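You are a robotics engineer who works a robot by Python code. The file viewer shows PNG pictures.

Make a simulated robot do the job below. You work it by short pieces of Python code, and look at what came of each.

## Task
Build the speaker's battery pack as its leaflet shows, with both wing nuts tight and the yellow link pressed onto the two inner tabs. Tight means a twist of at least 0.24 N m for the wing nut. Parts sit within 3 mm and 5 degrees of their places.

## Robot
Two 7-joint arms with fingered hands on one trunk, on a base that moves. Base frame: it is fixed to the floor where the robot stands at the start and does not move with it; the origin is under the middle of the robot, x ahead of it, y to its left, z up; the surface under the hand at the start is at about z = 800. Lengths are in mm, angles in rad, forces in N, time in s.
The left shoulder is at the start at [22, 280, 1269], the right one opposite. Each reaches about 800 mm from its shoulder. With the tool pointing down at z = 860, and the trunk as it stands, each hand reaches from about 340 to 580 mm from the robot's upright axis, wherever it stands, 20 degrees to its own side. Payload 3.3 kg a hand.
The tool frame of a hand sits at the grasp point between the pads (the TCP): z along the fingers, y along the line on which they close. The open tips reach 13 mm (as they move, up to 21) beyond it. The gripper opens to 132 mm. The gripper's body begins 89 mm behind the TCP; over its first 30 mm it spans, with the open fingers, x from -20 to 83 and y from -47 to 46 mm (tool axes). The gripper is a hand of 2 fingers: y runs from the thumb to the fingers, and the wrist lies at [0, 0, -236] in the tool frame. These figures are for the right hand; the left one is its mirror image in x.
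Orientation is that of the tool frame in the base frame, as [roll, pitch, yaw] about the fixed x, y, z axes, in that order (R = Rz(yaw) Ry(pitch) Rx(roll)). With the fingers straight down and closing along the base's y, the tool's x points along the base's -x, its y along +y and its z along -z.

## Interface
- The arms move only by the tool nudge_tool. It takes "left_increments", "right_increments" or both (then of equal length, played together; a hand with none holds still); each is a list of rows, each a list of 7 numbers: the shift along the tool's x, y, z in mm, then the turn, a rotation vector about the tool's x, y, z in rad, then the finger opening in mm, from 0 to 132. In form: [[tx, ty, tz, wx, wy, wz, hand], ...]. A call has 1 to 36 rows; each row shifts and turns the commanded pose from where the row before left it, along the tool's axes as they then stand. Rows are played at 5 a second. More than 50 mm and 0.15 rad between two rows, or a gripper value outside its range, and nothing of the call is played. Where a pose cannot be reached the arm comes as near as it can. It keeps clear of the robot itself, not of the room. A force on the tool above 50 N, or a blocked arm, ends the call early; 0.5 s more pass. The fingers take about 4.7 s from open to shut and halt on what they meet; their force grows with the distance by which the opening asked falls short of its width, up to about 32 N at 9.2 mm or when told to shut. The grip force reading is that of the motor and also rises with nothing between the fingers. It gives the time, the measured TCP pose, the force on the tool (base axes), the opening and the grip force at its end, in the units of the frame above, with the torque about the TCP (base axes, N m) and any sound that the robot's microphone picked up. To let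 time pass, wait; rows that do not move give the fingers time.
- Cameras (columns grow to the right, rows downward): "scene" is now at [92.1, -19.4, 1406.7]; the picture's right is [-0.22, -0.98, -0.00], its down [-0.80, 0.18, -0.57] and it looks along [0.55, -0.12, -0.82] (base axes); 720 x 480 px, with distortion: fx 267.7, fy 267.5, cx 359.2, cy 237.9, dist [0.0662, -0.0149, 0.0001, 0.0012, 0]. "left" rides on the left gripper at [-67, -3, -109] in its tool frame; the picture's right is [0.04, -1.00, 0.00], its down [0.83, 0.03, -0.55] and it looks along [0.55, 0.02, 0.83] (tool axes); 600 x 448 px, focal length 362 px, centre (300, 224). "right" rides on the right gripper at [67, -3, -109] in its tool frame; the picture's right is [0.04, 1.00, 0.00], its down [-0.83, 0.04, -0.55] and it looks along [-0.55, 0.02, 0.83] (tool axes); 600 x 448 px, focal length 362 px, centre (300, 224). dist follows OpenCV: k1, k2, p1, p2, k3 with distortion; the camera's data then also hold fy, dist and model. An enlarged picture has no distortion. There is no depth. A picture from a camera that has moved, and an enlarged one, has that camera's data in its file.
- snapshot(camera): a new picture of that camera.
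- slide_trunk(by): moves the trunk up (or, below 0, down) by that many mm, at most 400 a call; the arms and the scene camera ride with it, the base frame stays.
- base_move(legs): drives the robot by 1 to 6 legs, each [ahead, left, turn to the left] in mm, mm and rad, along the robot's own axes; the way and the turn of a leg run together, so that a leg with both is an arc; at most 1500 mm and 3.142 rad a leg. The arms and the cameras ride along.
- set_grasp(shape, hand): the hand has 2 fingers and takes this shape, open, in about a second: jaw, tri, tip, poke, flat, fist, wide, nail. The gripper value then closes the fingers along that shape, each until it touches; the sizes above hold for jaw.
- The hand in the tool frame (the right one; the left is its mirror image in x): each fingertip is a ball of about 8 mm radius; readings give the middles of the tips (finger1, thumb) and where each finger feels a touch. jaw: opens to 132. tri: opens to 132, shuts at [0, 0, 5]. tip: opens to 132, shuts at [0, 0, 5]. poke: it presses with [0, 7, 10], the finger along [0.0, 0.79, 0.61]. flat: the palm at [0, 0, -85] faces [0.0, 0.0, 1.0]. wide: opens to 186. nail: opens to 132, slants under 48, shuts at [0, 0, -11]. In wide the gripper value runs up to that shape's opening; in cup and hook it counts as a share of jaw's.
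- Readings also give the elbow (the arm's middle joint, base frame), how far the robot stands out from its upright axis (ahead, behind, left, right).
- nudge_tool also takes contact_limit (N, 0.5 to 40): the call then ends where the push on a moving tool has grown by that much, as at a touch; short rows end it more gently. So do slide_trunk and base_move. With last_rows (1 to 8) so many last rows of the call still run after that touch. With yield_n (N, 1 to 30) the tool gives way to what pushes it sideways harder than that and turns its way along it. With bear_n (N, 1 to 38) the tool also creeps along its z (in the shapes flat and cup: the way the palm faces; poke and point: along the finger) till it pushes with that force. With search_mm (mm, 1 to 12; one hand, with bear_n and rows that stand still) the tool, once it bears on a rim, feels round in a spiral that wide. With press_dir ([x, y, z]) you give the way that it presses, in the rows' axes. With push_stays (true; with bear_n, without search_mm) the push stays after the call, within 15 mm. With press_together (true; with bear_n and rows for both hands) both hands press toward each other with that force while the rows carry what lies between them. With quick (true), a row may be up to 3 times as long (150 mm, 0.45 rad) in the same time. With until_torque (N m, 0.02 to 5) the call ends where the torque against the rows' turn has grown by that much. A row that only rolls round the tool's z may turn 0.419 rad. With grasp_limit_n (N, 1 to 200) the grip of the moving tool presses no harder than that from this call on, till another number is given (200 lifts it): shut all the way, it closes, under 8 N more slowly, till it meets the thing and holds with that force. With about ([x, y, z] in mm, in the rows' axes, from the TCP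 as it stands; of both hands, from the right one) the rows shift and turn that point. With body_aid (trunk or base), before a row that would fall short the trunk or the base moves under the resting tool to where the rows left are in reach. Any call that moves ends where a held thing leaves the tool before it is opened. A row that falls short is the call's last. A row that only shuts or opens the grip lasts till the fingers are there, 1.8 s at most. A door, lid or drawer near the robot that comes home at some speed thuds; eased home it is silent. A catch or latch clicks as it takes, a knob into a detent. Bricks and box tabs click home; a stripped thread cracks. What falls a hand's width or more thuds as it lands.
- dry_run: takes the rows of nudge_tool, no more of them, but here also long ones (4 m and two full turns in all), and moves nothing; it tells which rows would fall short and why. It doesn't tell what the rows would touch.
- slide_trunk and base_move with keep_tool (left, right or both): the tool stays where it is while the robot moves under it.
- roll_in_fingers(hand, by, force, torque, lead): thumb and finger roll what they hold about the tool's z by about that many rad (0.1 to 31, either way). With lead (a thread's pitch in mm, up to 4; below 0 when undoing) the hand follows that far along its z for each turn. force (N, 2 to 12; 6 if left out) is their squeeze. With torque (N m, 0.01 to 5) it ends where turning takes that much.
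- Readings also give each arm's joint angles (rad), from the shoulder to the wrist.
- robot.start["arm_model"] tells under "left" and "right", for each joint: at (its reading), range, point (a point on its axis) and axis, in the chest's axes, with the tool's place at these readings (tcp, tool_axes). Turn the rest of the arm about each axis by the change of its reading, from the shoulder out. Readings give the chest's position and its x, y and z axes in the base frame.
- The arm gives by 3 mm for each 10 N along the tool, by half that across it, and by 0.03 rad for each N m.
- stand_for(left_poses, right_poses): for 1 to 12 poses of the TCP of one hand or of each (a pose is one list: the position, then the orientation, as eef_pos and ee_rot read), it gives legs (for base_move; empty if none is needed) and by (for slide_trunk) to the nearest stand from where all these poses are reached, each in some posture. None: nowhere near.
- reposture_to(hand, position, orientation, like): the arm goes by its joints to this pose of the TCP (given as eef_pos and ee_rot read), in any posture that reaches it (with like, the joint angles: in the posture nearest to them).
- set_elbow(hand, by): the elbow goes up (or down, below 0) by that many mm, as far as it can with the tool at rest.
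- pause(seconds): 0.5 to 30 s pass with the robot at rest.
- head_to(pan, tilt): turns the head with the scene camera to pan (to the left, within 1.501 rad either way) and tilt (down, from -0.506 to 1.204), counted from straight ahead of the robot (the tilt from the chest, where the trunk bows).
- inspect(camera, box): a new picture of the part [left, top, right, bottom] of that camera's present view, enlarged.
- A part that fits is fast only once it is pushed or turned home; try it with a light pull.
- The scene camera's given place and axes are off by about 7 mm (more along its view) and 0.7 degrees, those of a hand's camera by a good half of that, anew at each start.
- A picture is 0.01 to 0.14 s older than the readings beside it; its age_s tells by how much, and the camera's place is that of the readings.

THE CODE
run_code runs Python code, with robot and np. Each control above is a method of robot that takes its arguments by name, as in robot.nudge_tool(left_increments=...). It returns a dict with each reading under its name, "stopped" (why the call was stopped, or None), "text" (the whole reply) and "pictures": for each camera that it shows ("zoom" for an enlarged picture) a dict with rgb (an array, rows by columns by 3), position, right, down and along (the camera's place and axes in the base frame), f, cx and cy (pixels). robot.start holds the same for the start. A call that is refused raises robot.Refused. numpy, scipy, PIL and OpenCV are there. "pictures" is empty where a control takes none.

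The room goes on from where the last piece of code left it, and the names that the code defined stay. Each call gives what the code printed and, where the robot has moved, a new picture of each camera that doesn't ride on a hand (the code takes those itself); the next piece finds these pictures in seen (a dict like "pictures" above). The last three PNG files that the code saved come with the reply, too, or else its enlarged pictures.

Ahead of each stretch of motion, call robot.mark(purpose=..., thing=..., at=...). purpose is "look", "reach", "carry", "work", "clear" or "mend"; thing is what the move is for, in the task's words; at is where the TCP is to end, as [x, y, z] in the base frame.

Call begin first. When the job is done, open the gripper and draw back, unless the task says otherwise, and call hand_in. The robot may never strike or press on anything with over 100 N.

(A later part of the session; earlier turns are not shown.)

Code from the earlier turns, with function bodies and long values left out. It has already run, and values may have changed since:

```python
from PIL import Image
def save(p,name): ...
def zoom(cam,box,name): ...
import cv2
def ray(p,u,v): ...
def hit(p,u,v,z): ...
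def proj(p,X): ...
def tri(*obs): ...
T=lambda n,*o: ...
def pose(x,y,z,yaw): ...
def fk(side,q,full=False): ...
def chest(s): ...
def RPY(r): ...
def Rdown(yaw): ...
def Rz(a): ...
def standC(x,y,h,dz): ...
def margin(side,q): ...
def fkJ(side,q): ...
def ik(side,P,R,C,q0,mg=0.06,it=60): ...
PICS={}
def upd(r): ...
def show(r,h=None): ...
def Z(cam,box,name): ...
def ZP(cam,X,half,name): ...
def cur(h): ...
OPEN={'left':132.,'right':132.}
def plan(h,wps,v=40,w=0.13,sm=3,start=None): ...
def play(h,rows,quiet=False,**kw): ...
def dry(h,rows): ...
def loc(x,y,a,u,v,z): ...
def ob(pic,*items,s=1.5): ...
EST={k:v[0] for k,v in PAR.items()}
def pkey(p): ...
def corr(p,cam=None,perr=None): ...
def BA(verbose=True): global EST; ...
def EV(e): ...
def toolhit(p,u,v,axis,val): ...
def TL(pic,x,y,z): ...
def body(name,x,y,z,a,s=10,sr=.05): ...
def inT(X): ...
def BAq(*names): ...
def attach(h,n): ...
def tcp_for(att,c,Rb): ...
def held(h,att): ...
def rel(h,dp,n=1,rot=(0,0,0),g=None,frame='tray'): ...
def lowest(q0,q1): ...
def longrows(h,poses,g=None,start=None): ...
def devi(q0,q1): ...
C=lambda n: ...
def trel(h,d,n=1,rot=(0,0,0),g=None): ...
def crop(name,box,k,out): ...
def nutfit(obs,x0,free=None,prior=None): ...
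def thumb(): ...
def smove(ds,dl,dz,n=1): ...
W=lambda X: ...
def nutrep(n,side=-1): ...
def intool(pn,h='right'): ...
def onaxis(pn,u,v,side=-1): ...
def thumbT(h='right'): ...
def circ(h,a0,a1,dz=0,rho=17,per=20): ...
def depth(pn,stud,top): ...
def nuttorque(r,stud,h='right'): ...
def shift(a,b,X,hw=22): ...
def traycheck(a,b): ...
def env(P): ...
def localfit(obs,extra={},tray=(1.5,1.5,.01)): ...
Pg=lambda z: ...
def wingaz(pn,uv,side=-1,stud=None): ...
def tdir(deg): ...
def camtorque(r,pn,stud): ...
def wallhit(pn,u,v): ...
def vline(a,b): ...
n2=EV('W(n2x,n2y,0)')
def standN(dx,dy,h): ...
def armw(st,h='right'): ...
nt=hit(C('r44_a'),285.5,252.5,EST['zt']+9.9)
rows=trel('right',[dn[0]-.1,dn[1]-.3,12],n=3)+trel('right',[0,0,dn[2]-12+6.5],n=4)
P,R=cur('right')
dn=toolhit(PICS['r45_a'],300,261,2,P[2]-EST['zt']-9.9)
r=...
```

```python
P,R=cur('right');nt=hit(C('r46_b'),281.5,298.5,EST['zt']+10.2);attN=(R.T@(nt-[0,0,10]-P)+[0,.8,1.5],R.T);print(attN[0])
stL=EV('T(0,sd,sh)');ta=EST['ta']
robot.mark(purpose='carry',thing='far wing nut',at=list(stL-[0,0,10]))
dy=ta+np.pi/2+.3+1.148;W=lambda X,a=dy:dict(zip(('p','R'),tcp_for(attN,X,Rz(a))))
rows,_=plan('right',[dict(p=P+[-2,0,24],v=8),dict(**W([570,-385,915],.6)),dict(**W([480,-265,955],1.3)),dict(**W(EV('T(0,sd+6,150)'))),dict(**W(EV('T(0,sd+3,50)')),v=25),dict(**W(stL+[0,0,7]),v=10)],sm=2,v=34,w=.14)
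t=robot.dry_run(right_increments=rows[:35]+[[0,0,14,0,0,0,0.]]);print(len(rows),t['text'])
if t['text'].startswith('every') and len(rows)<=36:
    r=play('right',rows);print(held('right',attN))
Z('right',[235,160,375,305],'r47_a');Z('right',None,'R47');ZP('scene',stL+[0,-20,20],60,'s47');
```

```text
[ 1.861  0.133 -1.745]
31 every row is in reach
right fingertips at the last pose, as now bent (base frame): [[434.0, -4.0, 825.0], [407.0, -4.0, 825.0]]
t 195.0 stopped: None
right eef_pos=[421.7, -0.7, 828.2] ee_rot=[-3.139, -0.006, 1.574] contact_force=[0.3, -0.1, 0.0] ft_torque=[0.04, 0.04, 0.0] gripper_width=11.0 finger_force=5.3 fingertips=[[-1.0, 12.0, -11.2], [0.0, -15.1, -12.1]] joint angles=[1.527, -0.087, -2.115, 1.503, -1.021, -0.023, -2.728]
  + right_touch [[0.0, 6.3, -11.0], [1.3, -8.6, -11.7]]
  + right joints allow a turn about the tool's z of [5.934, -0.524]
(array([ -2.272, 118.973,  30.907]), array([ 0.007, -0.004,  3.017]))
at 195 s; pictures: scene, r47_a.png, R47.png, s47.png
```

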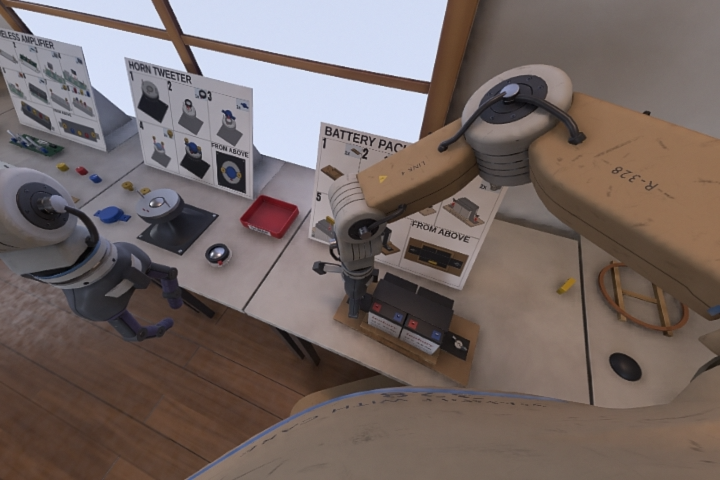

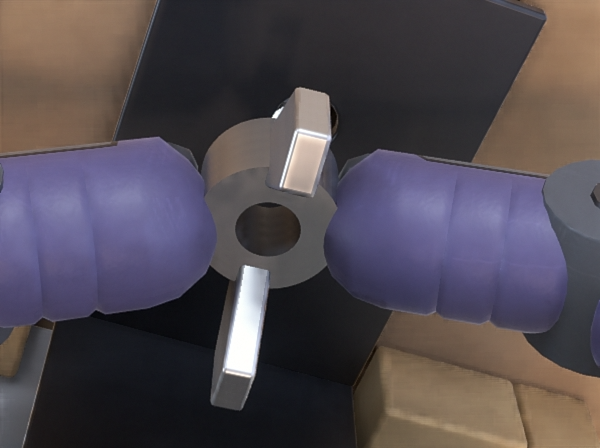

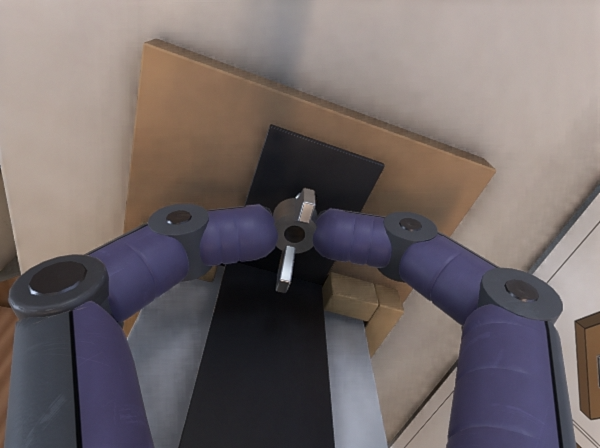

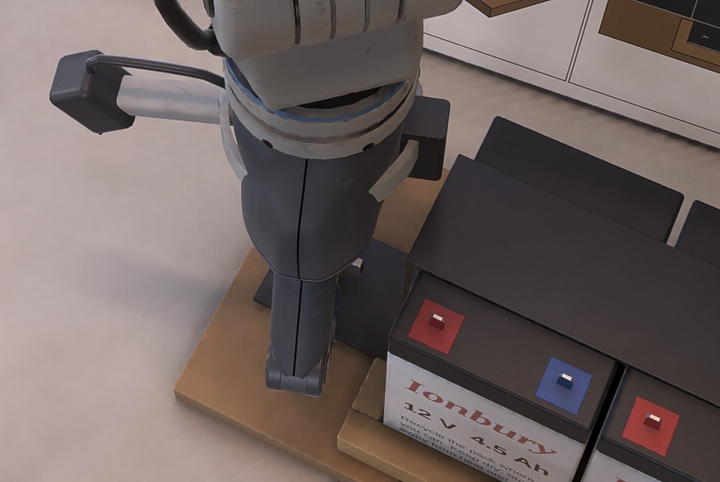

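```python
P,R=cur('right');c0=P+R@np.array([1.5,0,-1.7])
def bodyp(n,c,a,s=(4,4,.5),sr=.04): return {n+'_x':(c[0],s[0]),n+'_y':(c[1],s[1]),n+'_z':(c[2],s[2]),n+'_rx':(0,sr),n+'_ry':(0,sr),n+'_a':(a,.3)}
localfit([('r47_a',"H('h6',0,0,nh)",267.5,229.5,1.5),('r47_a',"H('h6',wr,0,wh)",305.5,164,1.5),('r47_a',"H('h6',-wr,0,wh)",232,390.5,1.5),('r47_a','SP(SW,SF,2)',546,15,2),
('R47','SP(-SW,SF,2)',270.5,126,.8),('R47','T(-bw,bl,bh)',145,42,1),('R47','T(bw,bl,bh)',496,170,1),('R47','T(si,po,rh)',328.5,291,1.2),
('s47','PB(1,tu,tv,th)',437.5,318.5,1.3),('s47','PB(1,tu,-tv,th)',566,378,1.3),('s47','PB(2,tu,tv,th)',654.5,418,1.3),('s47','T(-bw,bl,bh)',173,391,1.5)],extra=bodyp('h6',c0,1.4))
nutrep('h6',1);attN=attach('right','h6');print(attN[0]);stL=EV('T(0,sd,sh)')
print(proj(C('r47_a'),[EV('T(0,sd,14)'),EV('T(-3,sd,16)'),EV('SP(4.5,sd,2)')]),proj(C('s47'),EV("H('h6',-wr,0,wh)")))
```

```text
{'tx': 389.474, 'ty': -112.609, 'ta': -0.296, 'h6_x': 419.678, 'h6_y': -0.969, 'h6_z': 830.161, 'h6_rx': -0.002, 'h6_ry': 0.017, 'h6_a': 1.35} res [[-0.2, 1.1], [0.0, 0.0], [0.2, -1.3], [-1.6, 0.4], [-0.6, -0.6], [0.1, 1.1], [0.2, 0.1], [4.7, -0.2], [-1.5, -0.7], [-0.5, -0.0], [0.2, 1.0], [1.4, -1.4]]
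bottom-stud [-3.634  0.427  7.651] top-stud [-3.669  0.585 17.157] axis [-0.004  0.017  1.   ]
[-0.251 -2.028 -1.958]
[[295.681 120.815]
 [272.967 121.691]
 [338.493 129.983]] [[359.222 262.275]]
at 195 s; pictures: none, as the robot has not moved
```

```python
r=play('right',rel('right',[3.2,-.3,-5.3],n=2),quiet=True);print(held('right',attN)[0]-inT(stL))
Z('right',[235,160,375,305],'r48_a');Z('right',None,'R48')
def track(a,b,exprs,hw=14):
    # where the tray appears in picture b, against where it appeared in picture a
    ds=[shift(a,b,EV(e),hw) for e in exprs];print(ds);return np.mean([d_[0] for d_ in ds if d_[1]>.9],0)
e=track('R47','R48',['SP(-SW,SF,2)','SP(SW,SF,2)','T(-bw,bl,bh)','T(bw,bl,bh)'])
off=(held('right',attN)[0]-inT(stL))[:2]-e;print('offset',off)
```

```text
[ 2.44  -3.054  1.947]
[(array([-0.65, -0.3 ]), 0.99), (array([-0.91, -0.32]), 0.99), (array([-0.36, -0.46]), 0.99), (array([-1.13, -0.31]), 0.99)]
offset [ 3.202 -2.707]
at 197 s; pictures: scene, r48_a.png, R48.png
```

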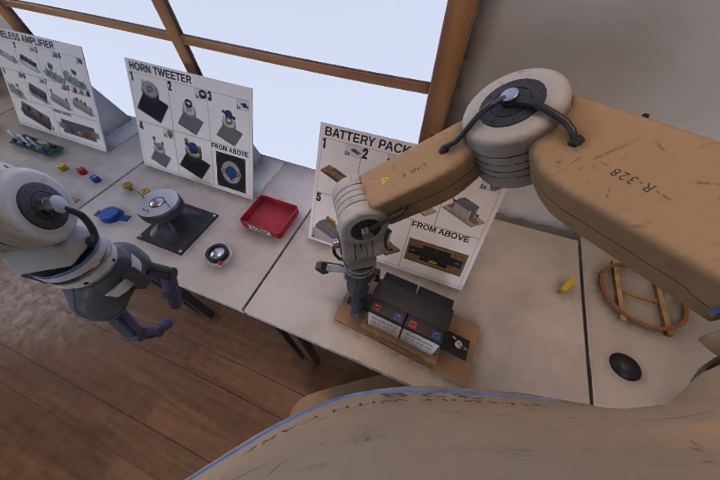

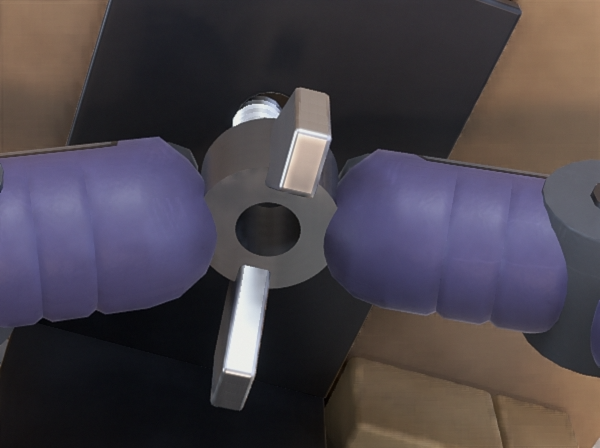

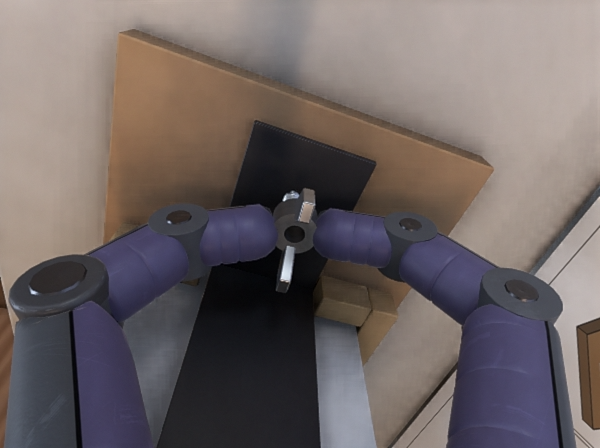

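```python
r=play('right',rel('right',[-2.6,2.2,0],n=1)+trel('right',[0,0,0]),quiet=True);print(held('right',attN)[0]-inT(stL))
Z('right',[235,160,375,305],'r49_a');Z('right',None,'R49')
e=track('R47','R49',['SP(-SW,SF,2)','SP(SW,SF,2)','T(-bw,bl,bh)','T(bw,bl,bh)'])
off=(held('right',attN)[0]-inT(stL))[:2]-e;print('offset',off)
if np.linalg.norm(off)<1.0:
    robot.mark(purpose='work',thing='far wing nut',at=list(stL-[0,0,10]))
    r=play('right',rel('right',[-off[0]*.4,-off[1]*.4,-9],n=6),contact_limit=2.5);print(held('right',attN)[0]-inT(stL))
    Z('right',[235,160,375,305],'r49_b')
```

```text
[-0.739 -0.155  1.551]
[(array([0.35, 0.19]), 0.99), (array([-0.36,  0.11]), 0.99), (array([1.12, 0.06]), 0.98), (array([-0.89, -0.06]), 0.99)]
offset [-0.794 -0.23 ]
t 198.5 stopped: stopped in row 5 (right hand): the force on the tool changed by as much as was asked; the commanded pose now lies on the row's line, as far along as the tool got
right eef_pos=[424.4, -1.5, 819.1] ee_rot=[-3.141, -0.006, 1.574] contact_force=[-0.3, -0.3, 0.9] ft_torque=[0.02, -0.02, 0.03] gripper_width=10.0 finger_force=4.8 fingertips=[[-0.4, 12.5, -11.0], [0.0, -15.1, -12.1]] joint angles=[1.508, -0.091, -2.131, 1.473, -1.007, -0.026, -2.747]
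  + right_touch [[-0.9, 6.1, -11.2], [1.3, -7.1, -11.8]]
  + right joints allow a turn about the tool's z of [5.934, -0.524]
  + stopped in row 5 (right hand) the force on the tool changed by as much as was asked; the commanded pose now lies on the row's line, as far along as the tool got
[-0.822  0.447 -1.453]
at 199 s; pictures: scene, r49_a.png, R49.png, r49_b.png
```

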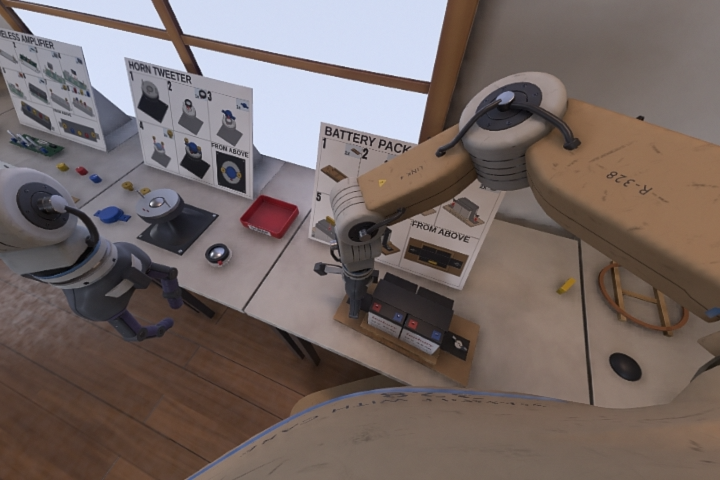

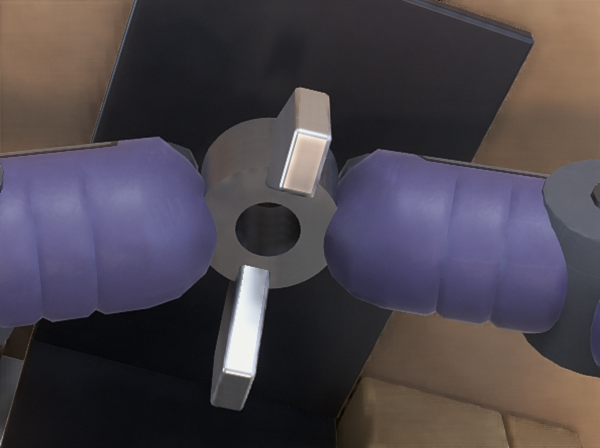

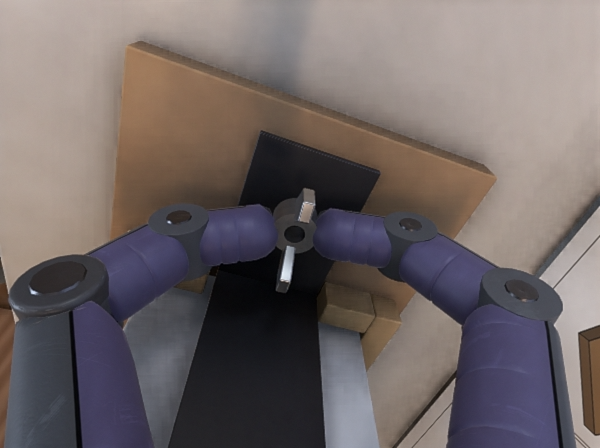

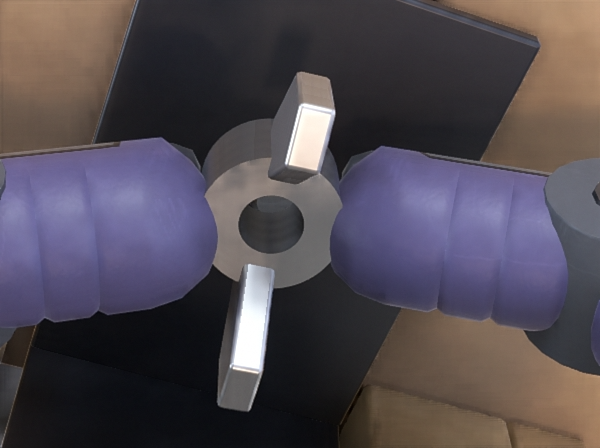

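```python
Z('right',None,'R50');Z('right',[250,185,350,260],'r50_a')
e=track('R47','R50',['SP(-SW,SF,2)','SP(SW,SF,2)','T(-bw,bl,bh)','T(bw,bl,bh)'])
P,R=cur('right');c0=P+R@attN[0]
localfit([('r49_b',"H('h7',0,0,nh)",271,224,1.5),('r49_b',"H('h7',wr,0,wh)",309.5,139,1.5),('r49_b',"H('h7',-wr,0,wh)",240,388.5,1.5),('r49_b','SP(SW,SF,2)',540,45,2)],extra=bodyp('h7',c0,1.35,sr=.2),tray=(.2,.2,.001))
nutrep('h7',1)
```

```text
[(array([-0.16,  1.47]), 0.99), (array([-0.93,  1.42]), 1.0), (array([0.62, 1.26]), 0.99), (array([-1.6 ,  1.26]), 0.99)]
{'tx': 389.464, 'ty': -112.504, 'ta': -0.295, 'h7_x': 422.324, 'h7_y': -0.928, 'h7_z': 821.175, 'h7_rx': -0.003, 'h7_ry': 0.117, 'h7_a': 1.37} res [[-0.1, 0.6], [-0.0, 0.0], [0.1, -0.6], [0.1, 1.3]]
bottom-stud [-1.052  1.14  -1.335] top-stud [-1.183  2.243  8.107] axis [-0.014  0.116  0.993]
at 199 s; pictures: R50.png, r50_a.png
```

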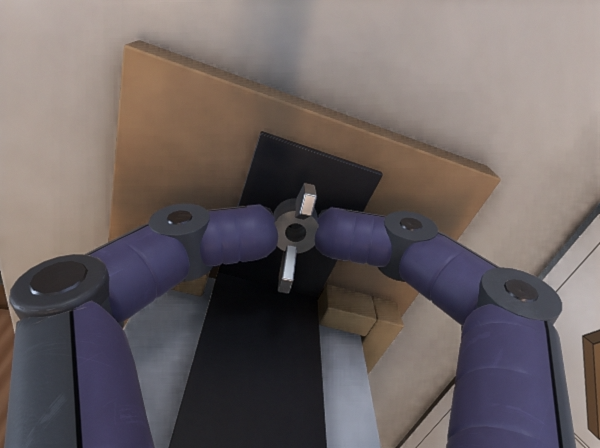

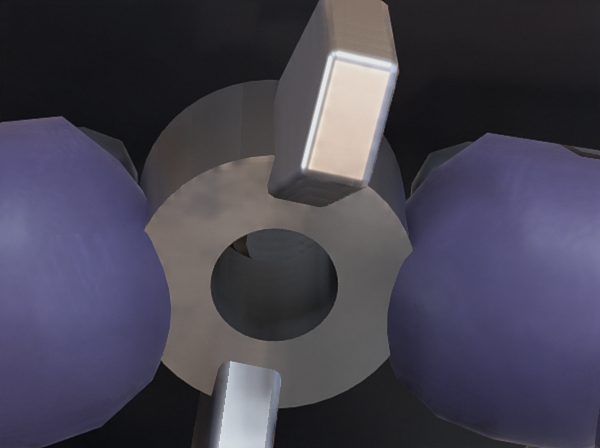

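```python
r=play('right',trel('right',[-1.5,.8,0],n=2)+trel('right',[0,0,0],n=5),bear_n=2);print(held('right',attN)[0]-inT(stL))
Z('right',None,'R51');Z('right',[235,160,375,305],'r51_b');Z('right',[250,185,350,260],'r51_a')
e=track('R47','R51',['SP(-SW,SF,2)','SP(SW,SF,2)','T(-bw,bl,bh)','T(bw,bl,bh)'])
```

```text
t 200.2 stopped: None
right eef_pos=[425.0, -2.9, 817.3] ee_rot=[-3.139, -0.006, 1.574] contact_force=[0.6, -0.8, -0.3] ft_torque=[-0.02, -0.04, 0.01] gripper_width=10.2 finger_force=3.2 fingertips=[[-0.4, 12.5, -11.0], [-0.4, -14.5, -10.6]] joint angles=[1.503, -0.086, -2.136, 1.475, -1.002, -0.031, -2.751]
  + left_mean force [0.02, 0.01, -0.19]
  + right_mean force [-0.22, 0.18, 0.29]
  + right_touch [[0.4, 5.2, -11.4], [0.9, -8.0, -10.9]]
  + right joints allow a turn about the tool's z of [5.934, -0.524]
[ 0.164 -0.716 -3.249]
[(array([0.04, 0.76]), 0.99), (array([0.15, 0.75]), 0.99), (array([0.11, 0.74]), 0.98), (array([0.33, 0.69]), 0.99)]
at 200 s; pictures: scene, R51.png, r51_b.png, r51_a.png
```

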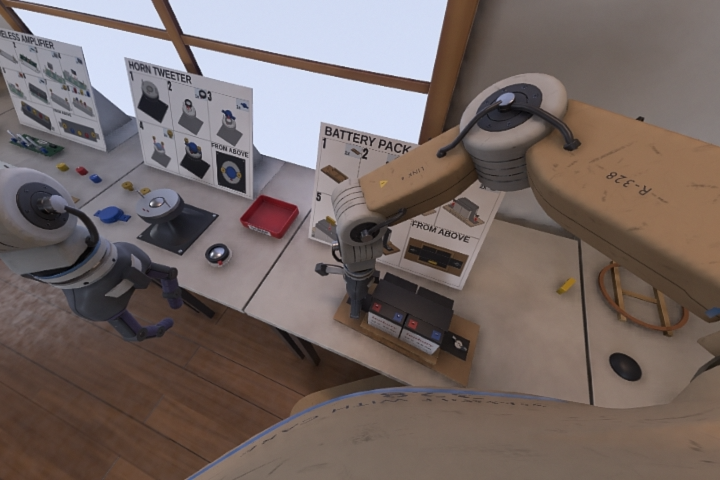

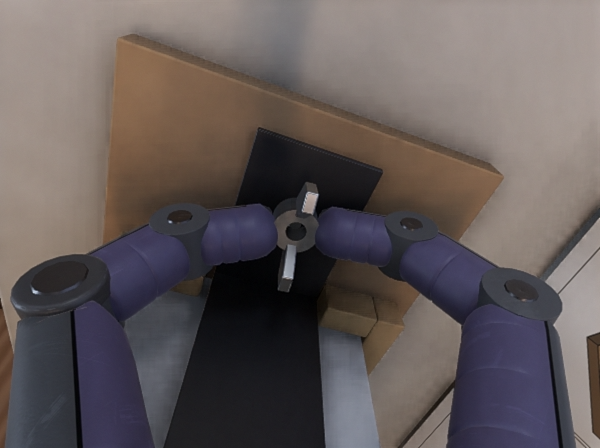

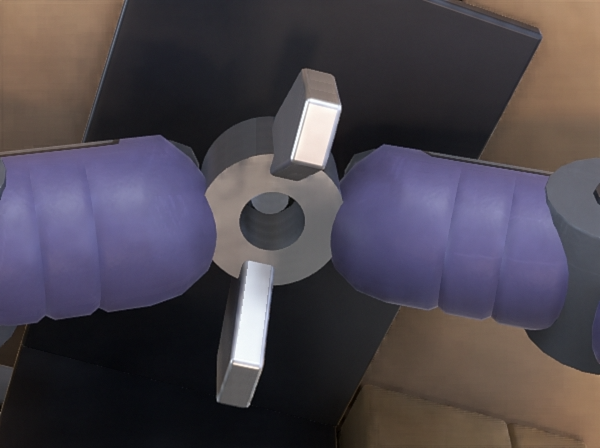

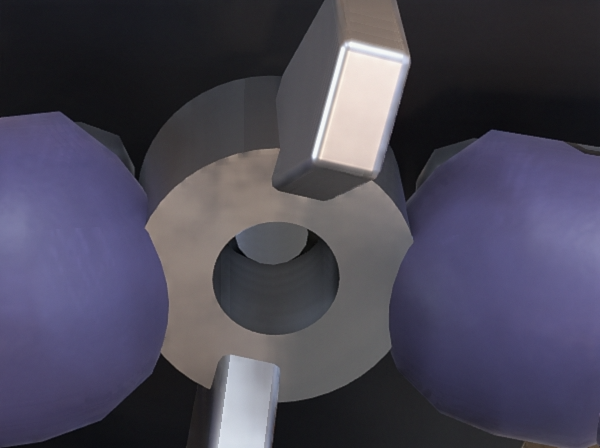

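```python
r=play('right',trel('right',[-.3,0,0],n=1)+trel('right',[0,0,0],n=7),bear_n=3);print(held('right',attN)[0]-inT(stL))
Z('right',None,'R52');Z('right',[235,160,375,305],'r52_b');Z('right',[250,185,350,260],'r52_a')
```

```text
t 201.9 stopped: None
right eef_pos=[424.0, -2.9, 813.7] ee_rot=[-3.139, -0.006, 1.574] contact_force=[0.4, -1.1, 2.7] ft_torque=[-0.03, -0.02, 0.0] gripper_width=10.4 finger_force=5.2 fingertips=[[-0.4, 12.5, -11.0], [0.2, -13.6, -12.2]] joint angles=[1.494, -0.089, -2.142, 1.464, -0.995, -0.035, -2.756]
  + left_mean force [0.03, -0.29, -0.14]
  + right_mean force [0.53, -0.57, 1.1]
  + right_touch [[-0.2, 5.6, -11.6], [0.0, -8.2, -12.4]]
  + right joints allow a turn about the tool's z of [5.934, -0.524]
[-0.793 -1.007 -6.849]
at 202 s; pictures: scene, R52.png, r52_b.png, r52_a.png
```

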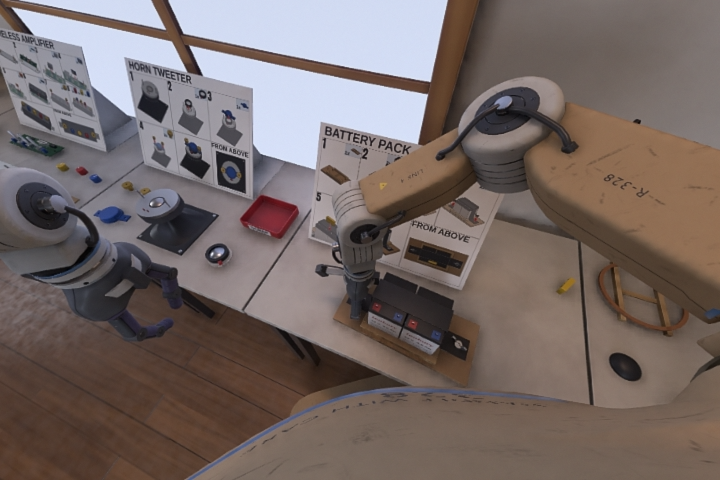

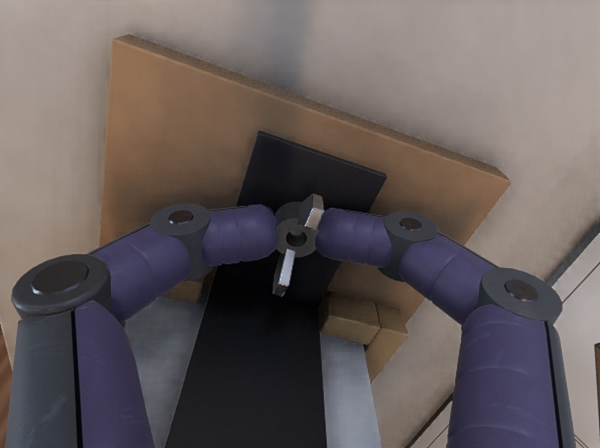

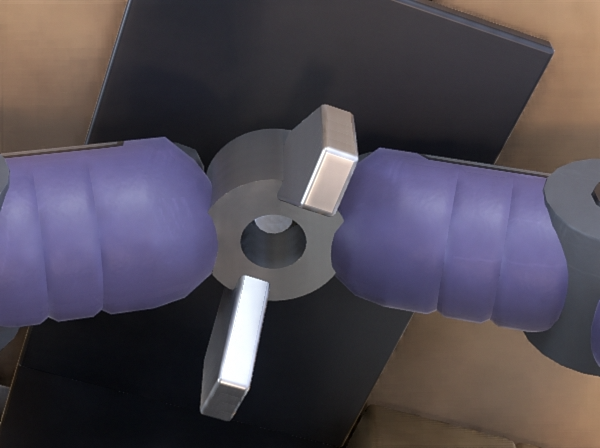

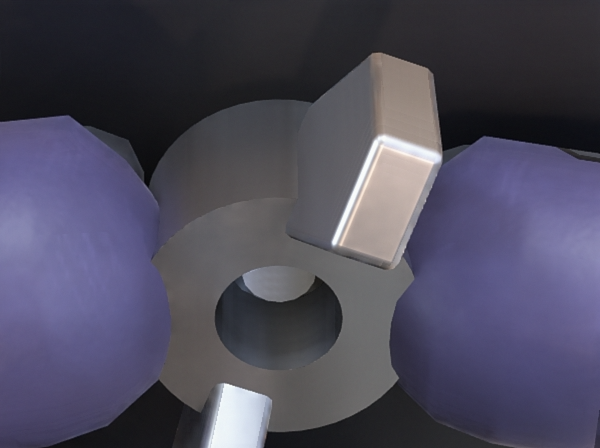

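```python
P,R=cur('right');ab=[float(x) for x in toolhit(PICS['r52_a'],279,318,2,P[2]-stL[2]-4.6)];print(ab)
r=play('right',trel('right',[0,0,0],n=6,rot=[0,0,.72]),bear_n=2.5,about=ab,grasp_limit_n=8,until_torque=0.2)
Z('right',[235,160,375,305],'r53_b')
if r['stopped'] is None:
    R0t=Rdown(EST['ta']+np.pi/2);P,R=cur('right')
    robot.mark(purpose='work',thing='far wing nut',at=list(EV('T(-47,sd,35)')))
    rows=[[0,0,0,0,0,0,30.]];OPEN['right']=30.
    rr,_=plan('right',[dict(p=P+[0,0,26],v=10,g=44),dict(p=EV('T(-39,sd,47)'),R=R0t,g=110,n=9)],sm=2)
    rows+=rr+[[0,0,0,0,0,0,110.]]
    t=robot.dry_run(right_increments=rows+[[17,-27,14,0,0,0,110.],[-17,-17,0,0,0,0,110.],[-17,17,0,0,0,0,110.]]);print(t['text'])
    if t['text'].startswith('every'):
        r=play('right',rows,grasp_limit_n=200)
Z('right',None,'R54');Z('right',[340,130,540,280],'r54_a')
```

```text
[-0.36648840181655373, -1.5342402208911965, -13.410457527068033]
t 203.5 stopped: None
right eef_pos=[424.0, -4.6, 813.3] ee_rot=[-3.138, -0.002, 0.859] contact_force=[-0.9, 2.1, 2.9] ft_torque=[-0.01, 0.06, 0.02] gripper_width=10.3 finger_force=8.2 fingertips=[[0.2, 11.8, -11.6], [0.2, -13.6, -12.2]] joint angles=[1.41, -0.044, -2.005, 1.436, -1.122, -0.117, -2.117]
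  + right_touch [[-1.2, 5.3, -11.6], [0.3, -8.6, -11.6]]
  + right joints allow a turn about the tool's z of [5.236, -1.222]
every row is in reach
right fingertips at the last pose, as now bent (base frame): [[367.0, -3.0, 843.0], [342.0, 5.0, 843.0]]
t 207.6 stopped: None
right eef_pos=[386.2, 7.9, 845.6] ee_rot=[3.139, 0.005, 1.27] contact_force=[-0.9, 0.9, -0.5] ft_torque=[-0.01, 0.0, -0.03] gripper_width=109.3 finger_force=0.0 fingertips=[[0.3, 62.3, 6.2], [0.0, -63.6, 4.3]] joint angles=[1.504, -0.129, -2.002, 1.562, -1.154, -0.073, -2.33]
  + right joints allow a turn about the tool's z of [5.411, -0.873]
at 208 s; pictures: scene, r53_b.png, R54.png, r54_a.png
```

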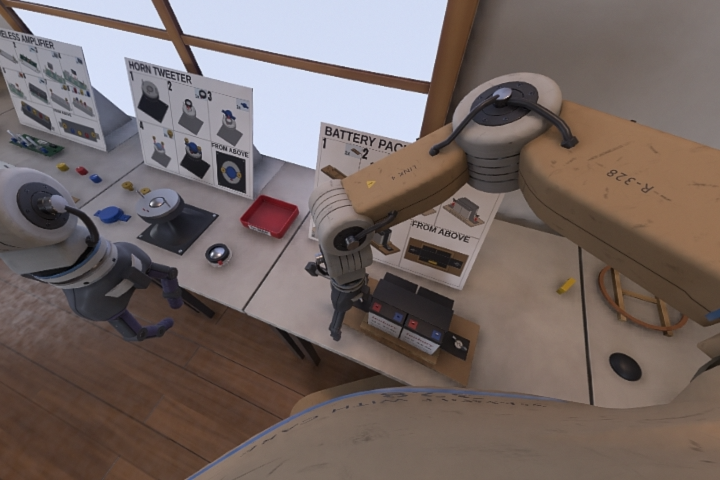

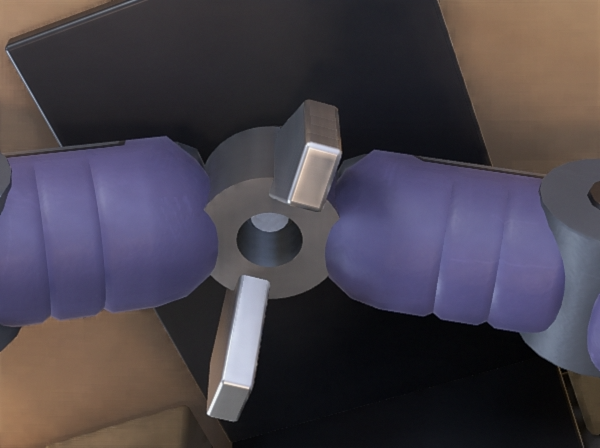

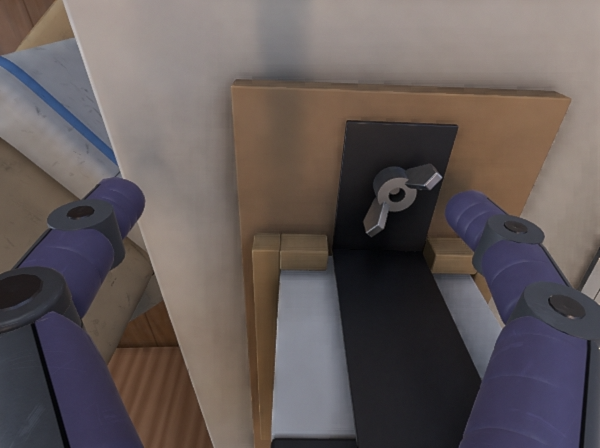

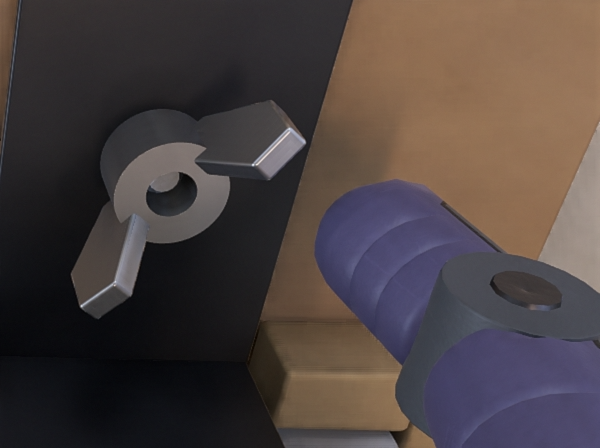

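```python
localfit([('r54_a','T(0,sd,sh)',164.5,177.5,2),('R54','SP(-SW,SF,2)',346.5,121.5,.8),('R54','SP(SW,SF,2)',457.5,126,.8),('R54','T(-bw,bl,bh)',231,86,1),('R54','T(bw,bl,bh)',572,99,1)],tray=(.7,.7,.003))
stL=EV('T(0,sd,sh)');print(depth('r54_a',(164.5,177.5),(171.5,193.5)))
P,R=cur('right');TH=toolhit(PICS['r54_a'],385,247,2,5.5);print('finger',TH)
TH[0]=0.3
sn=toolhit(PICS['r54_a'],164.5,177.5,2,(R.T@(stL-P))[2]);print('stud in tool',sn,R.T@(stL-P))
a0=-.45;t0_=thumbT();print(t0_)
rows=rel('right',np.array([15.5*np.cos(a0)-.8,EST['sd']+15.5*np.sin(a0),31])-t0_,n=3)+circ('right',a0,a0-3*2*np.pi,dz=-2.6,rho=15.5,per=16)
r=play('right',rows,contact_limit=11);print(thumbT())
ZP('right',stL+[0,0,3],70,'r55_a');Z('right',None,'R55')
```

```text
{'tx': 389.237, 'ty': -111.776, 'ta': -0.295} res [[-1.3, -2.1], [0.2, 0.6], [0.5, 0.4], [0.3, 0.5], [-0.1, -0.3]]
(np.float64(4.3583905440051565), array([ 0.414, -0.194]), array([  0.233, 114.861,  23.462]))
finger [ 2.381 60.789  5.5  ]
stud in tool [ 1.574 37.886 23.178] [ 1.88  37.652 23.178]
[ 23.082 113.549  41.208]
t 210.4 stopped: stopped in row 10 (right hand): the force on the tool changed by as much as was asked; the commanded pose now lies on the row's line, as far along as the tool got
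right eef_pos=[347.4, 10.4, 835.3] ee_rot=[3.138, 0.006, 1.26] contact_force=[-1.1, 0.0, 0.5] ft_torque=[0.0, -0.03, -0.02] gripper_width=107.9 finger_force=0.0 fingertips=[[0.5, 59.7, 5.2], [0.0, -63.6, 4.3]] joint angles=[1.457, -0.199, -2.002, 1.599, -1.173, -0.134, -2.213]
  + right joints allow a turn about the tool's z of [5.236, -0.873]
  + stopped in row 10 (right hand) the force on the tool changed by as much as was asked; the commanded pose now lies on the row's line, as far along as the tool got
[-14.765 104.039  30.968]
at 210 s; pictures: scene, r55_a.png, R55.png
```

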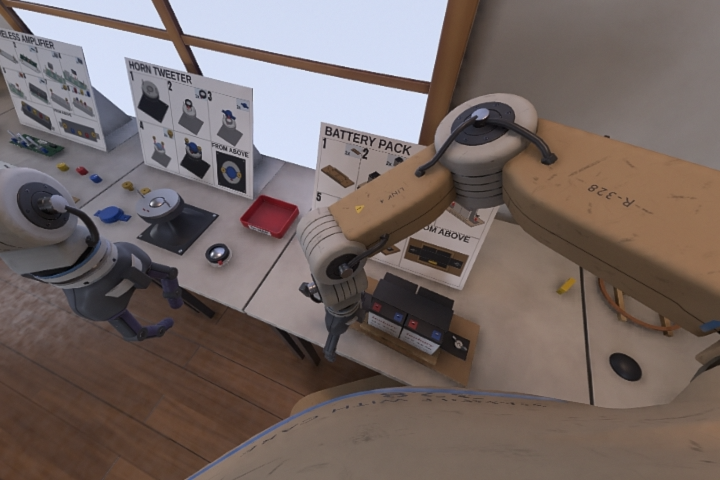

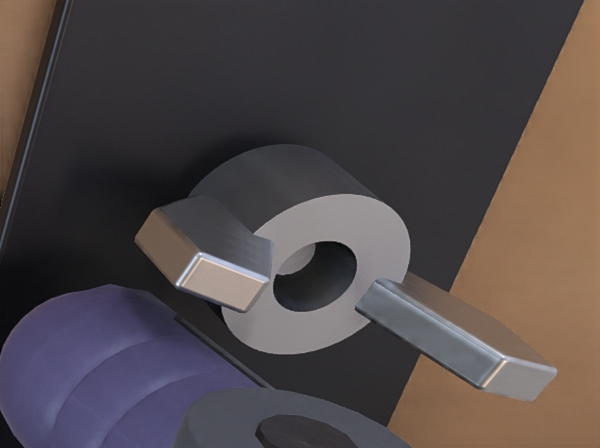

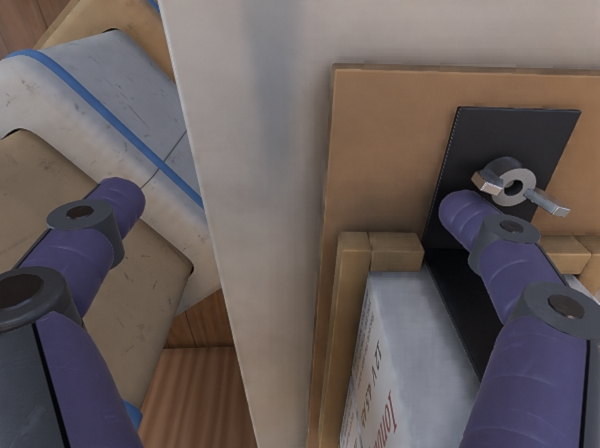

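```python
Z('right',[420,150,580,270],'r55_b')
for pn,uv in(('R55',(512,227)),('R55',(567,303)),('R54',(517,227)),('R55',(78,211))):print(pn,toolhit(PICS[pn],*uv,0,11))
P,R=cur('right');print('stud',toolhit(PICS['r55_a'],291,254,2,(R.T@(stL-P))[2]),R.T@(stL-P),depth('r55_a',(291,254),(315,275)),wingaz('r55_a',(224,284),stud=(291,254)))
im=PICS['r55_b']['rgb'].copy();q=intool('r55_b')
for cpt,col in(((0.5,59.7,5.2),(255,0,0)),):
    c_=np.array(cpt);d_=c_-q['position'];d_/=np.linalg.norm(d_);e1=np.cross(d_,[0,0,1]);e1/=np.linalg.norm(e1);e2=np.cross(d_,e1)
    pts=proj(q,[c_+8.3*(np.cos(a)*e1+np.sin(a)*e2) for a in np.linspace(0,6.28,60)]);cv2.polylines(im,[pts.astype(np.int32)],True,col,1)
Image.fromarray(im).save('a.png')
e=track('R54','R55',['SP(-SW,SF,2)','T(-bw,bl,bh)'])
```

```text
R55 [ 11.     61.137 -20.433]
R55 [ 11.     58.319 -50.384]
R54 [ 11.     64.261 -16.328]
R55 [ 11.    -62.639 -19.116]
stud [ 8.887 77.203 12.99 ] [11.704 75.352 12.99 ] (np.float64(4.0132928647502535), array([-0.889,  0.937]), array([  1.822, 112.312,  23.462])) (169.9, 11.0)
[(array([ 0.12, -2.28]), 0.97), (array([-0.98, -2.29]), 0.86)]
at 210 s; pictures: r55_b.png, a.png
```

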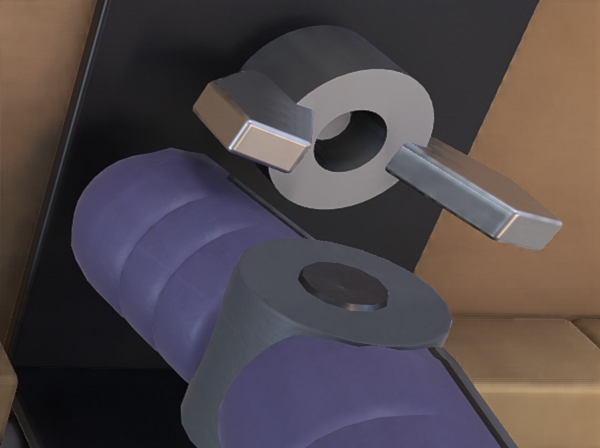

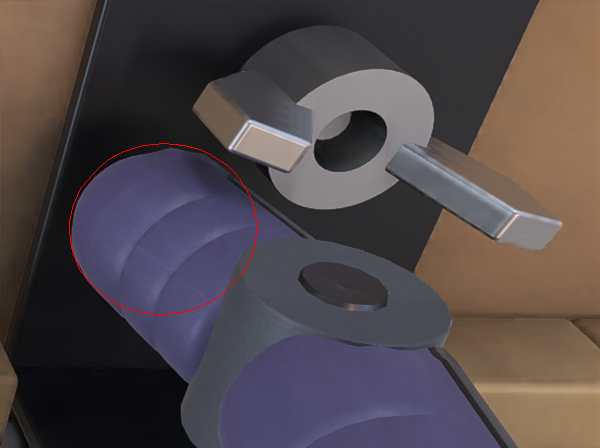

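```python
TH=np.array([.4,61.5,5.5]);a0=np.radians(-172);rho=16.3
rows=rel('right',[rho*np.cos(a0)+15.9,rho*np.sin(a0)+9.2,.5],n=1)+circ('right',a0,a0-np.radians(548),dz=-1.4,rho=rho,per=16)
r=play('right',rows,contact_limit=12);print(thumbT())
ZP('right',stL+[0,0,3],70,'r56_a');Z('right',None,'R56')
```

```text
t 215.6 stopped: stopped in row 18 (right hand): the force on the tool changed by as much as was asked; the commanded pose now lies on the row's line, as far along as the tool got
right eef_pos=[346.8, 11.8, 834.3] ee_rot=[3.139, 0.002, 1.263] contact_force=[0.5, 0.2, -0.6] ft_torque=[-0.01, 0.02, -0.01] gripper_width=109.4 finger_force=0.0 fingertips=[[-0.5, 61.6, 4.7], [0.0, -63.6, 4.3]] joint angles=[1.454, -0.202, -2.007, 1.593, -1.166, -0.136, -2.22]
  + right joints allow a turn about the tool's z of [5.236, -0.873]
  + stopped in row 18 (right hand) the force on the tool changed by as much as was asked; the commanded pose now lies on the row's line, as far along as the tool got
[-15.038 105.499  29.91 ]
at 216 s; pictures: scene, r56_a.png, R56.png
```

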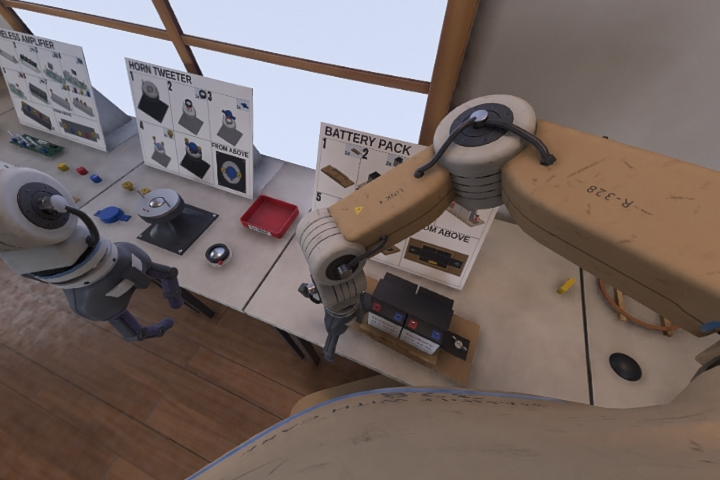

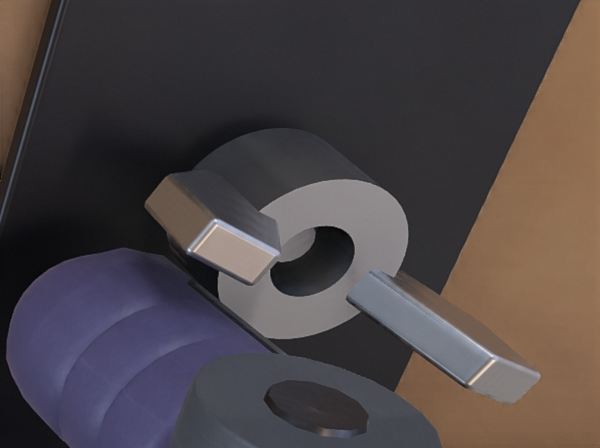

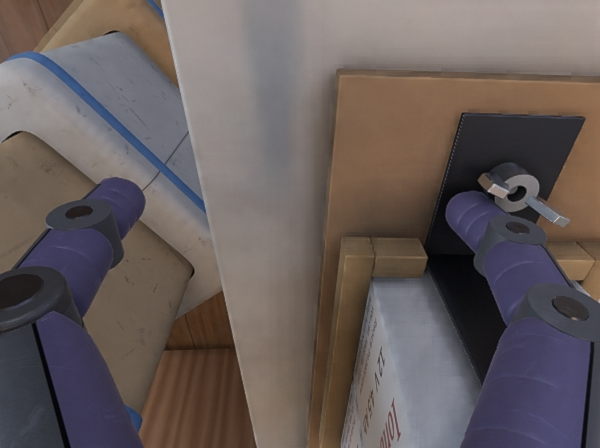

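```python
P,R=cur('right');sn=toolhit(PICS['r56_a'],291,241,2,(R.T@(stL-P))[2]);print('stud',sn,R.T@(stL-P),depth('r56_a',(291,241),(312.5,261)))
e=track('R54','R56',['SP(-SW,SF,2)','T(-bw,bl,bh)'])
cu,cv=61.6-sn[1],.2-sn[0];print(cu,cv)
def oval(a): return np.array([-1.6+17.6*np.cos(a),16.2*np.sin(a)])
def ovalrows(a0,a1,dz,per=16):
    n=int(round(abs(a1-a0)/(2*np.pi)*per));A=np.linspace(a0,a1,n+1);return sum([rel('right',[*(oval(b)-oval(a)),dz/n]) for a,b in zip(A[:-1],A[1:])],[])
a0=np.radians(-165)
rows=rel('right',[*(oval(a0)-[cu,cv]),1.],n=1)+ovalrows(a0,a0-np.radians(360*3.1),-2.6)
r=play('right',rows,contact_limit=12);print(thumbT())
ZP('right',stL+[0,0,3],70,'r57_a');Z('right',None,'R57')
```

```text
stud [ 8.662 77.987 11.967] [10.272 76.398 11.967] (np.float64(3.605125654064369), array([-0.261,  0.273]), array([  1.574, 113.535,  23.462]))
[(array([-0.25, -1.13]), 0.97), (array([-1.33, -1.12]), 0.83)]
-16.387188086680347 -8.461673363609645
t 229.8 stopped: None
right eef_pos=[346.5, 27.4, 832.3] ee_rot=[3.139, 0.005, 1.269] contact_force=[-1.5, -1.5, 0.3] ft_torque=[0.04, -0.04, -0.16] gripper_width=109.4 finger_force=0.0 fingertips=[[0.2, 61.7, 6.2], [0.0, -63.6, 4.3]] joint angles=[1.454, -0.248, -2.014, 1.511, -1.155, -0.099, -2.253]
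  + right_touch [[5.0, 69.8, 1.8], None]
  + right joints allow a turn about the tool's z of [5.411, -0.698]
[-19.862 120.69   27.909]
at 230 s; pictures: scene, r57_a.png, R57.png
```

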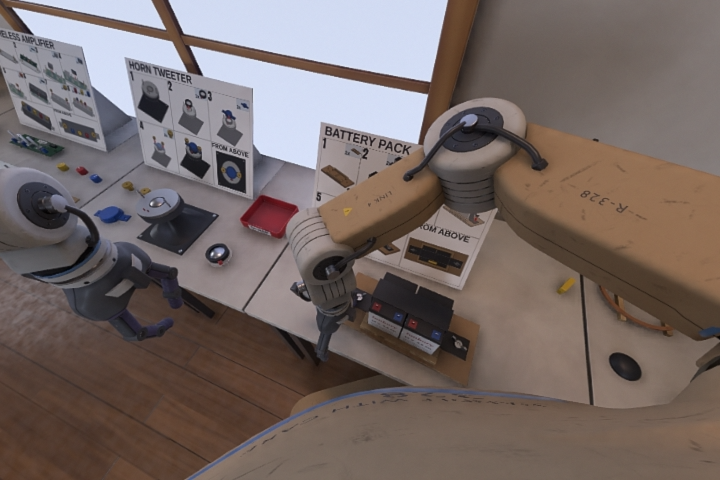

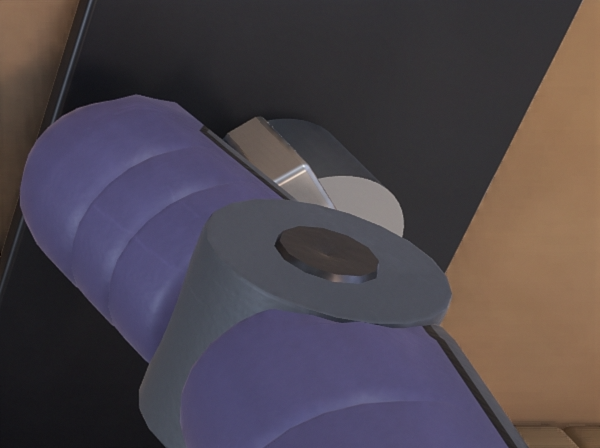

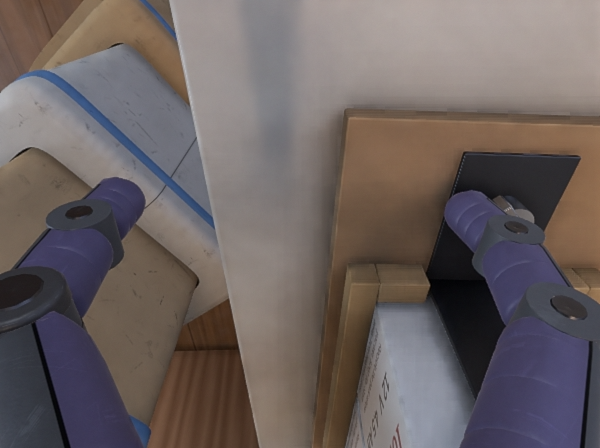

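```python
a0=np.radians(-201)
rows=ovalrows(a0,np.radians(-720),0)
r=play('right',rows,contact_limit=12);print(thumbT())
ZP('right',stL+[0,0,3],70,'r58_a');Z('right',None,'R58');ZP('scene',stL+[0,-20,20],60,'s58');
```

```text
t 236.3 stopped: None
right eef_pos=[380.0, 11.1, 832.7] ee_rot=[3.139, 0.001, 1.275] contact_force=[1.5, 0.0, -0.1] ft_torque=[-0.01, 0.01, 0.04] gripper_width=113.2 finger_force=0.0 fingertips=[[-0.2, 67.9, 3.9], [0.0, -63.6, 4.3]] joint angles=[1.482, -0.157, -2.032, 1.538, -1.126, -0.087, -2.328]
  + right_touch [[-4.6, 63.1, 3.0], None]
  + right joints allow a turn about the tool's z of [5.411, -0.873]
[ 16.93  115.231  28.31 ]
at 236 s; pictures: scene, r58_a.png, R58.png, s58.png
```

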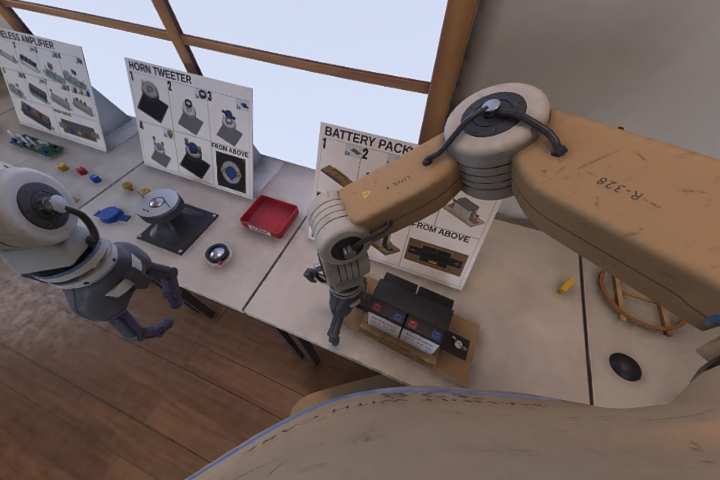

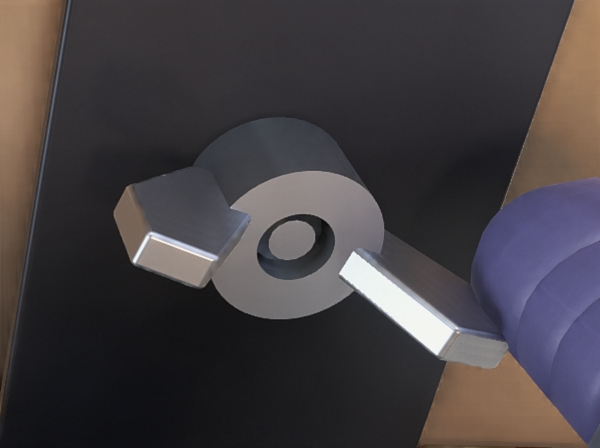

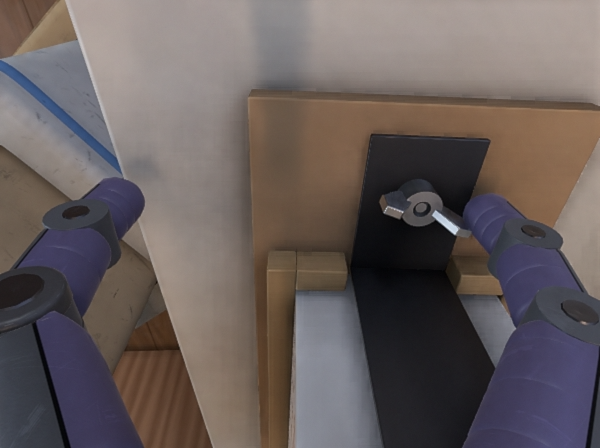

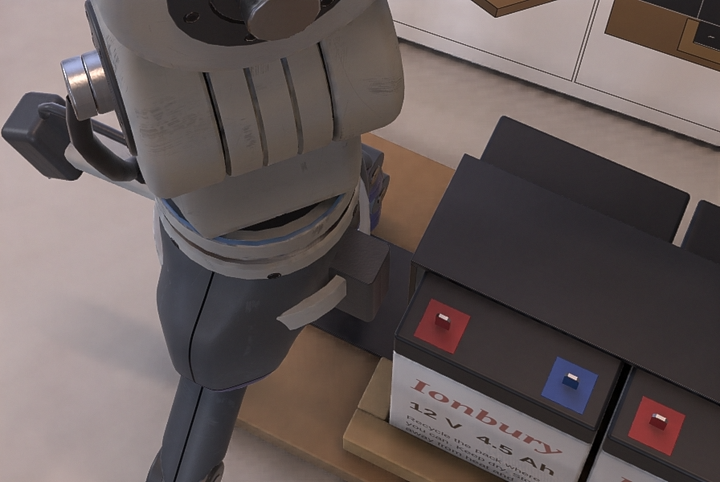

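```python
P,R=cur('right');sn=toolhit(PICS['r58_a'],292,240,2,(R.T@(stL-P))[2]);print('stud',sn,R.T@(stL-P),depth('r58_a',(292,240),(295.5,246)),wingaz('r58_a',(475,349),stud=(292,240)))
cu,cv=61.7-sn[1],.2-sn[0];print(cu,cv)
def oval(a): return np.array([-2.7+16.1*np.cos(a),15.3*np.sin(a)])
pts=[np.array([cu,cv]),np.array([25,-2]),np.array([23,-11]),np.array([13,-16]),oval(-np.pi/2)]
rows=sum([rel('right',[*(b-a),0],n=2) for a,b in zip(pts[:-1],pts[1:])],[])+ovalrows(-np.pi/2,np.radians(-500),0)
r=play('right',rows,contact_limit=11);print(thumbT())
ZP('right',stL+[0,0,3],70,'r59_a');Z('right',None,'R59');ZP('scene',EV('T(0,20,20)'),75,'s59');
```

```text
stud [-1.347 45.319 10.305] [ 0.332 44.558 10.305] (np.float64(1.0265710121404674), array([-0.124,  0.069]), array([  0.762, 113.487,  23.462])) (-18.3, 14.8)
16.38062084330246 1.5469959121513426
t 243.2 stopped: None
right eef_pos=[349.2, 5.7, 832.5] ee_rot=[3.137, 0.008, 1.264] contact_force=[5.5, -6.0, -0.9] ft_torque=[0.01, 0.06, -0.29] gripper_width=112.2 finger_force=0.1 fingertips=[[0.6, 67.1, 4.4], [0.0, -63.6, 4.3]] joint angles=[1.461, -0.195, -2.019, 1.614, -1.159, -0.136, -2.208]
  + right_touch [[4.1, 65.0, 1.6], None]
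  + right joints allow a turn about the tool's z of [5.236, -0.873]
[-10.957 100.391  28.231]
at 243 s; pictures: scene, r59_a.png, R59.png, s59.png
```

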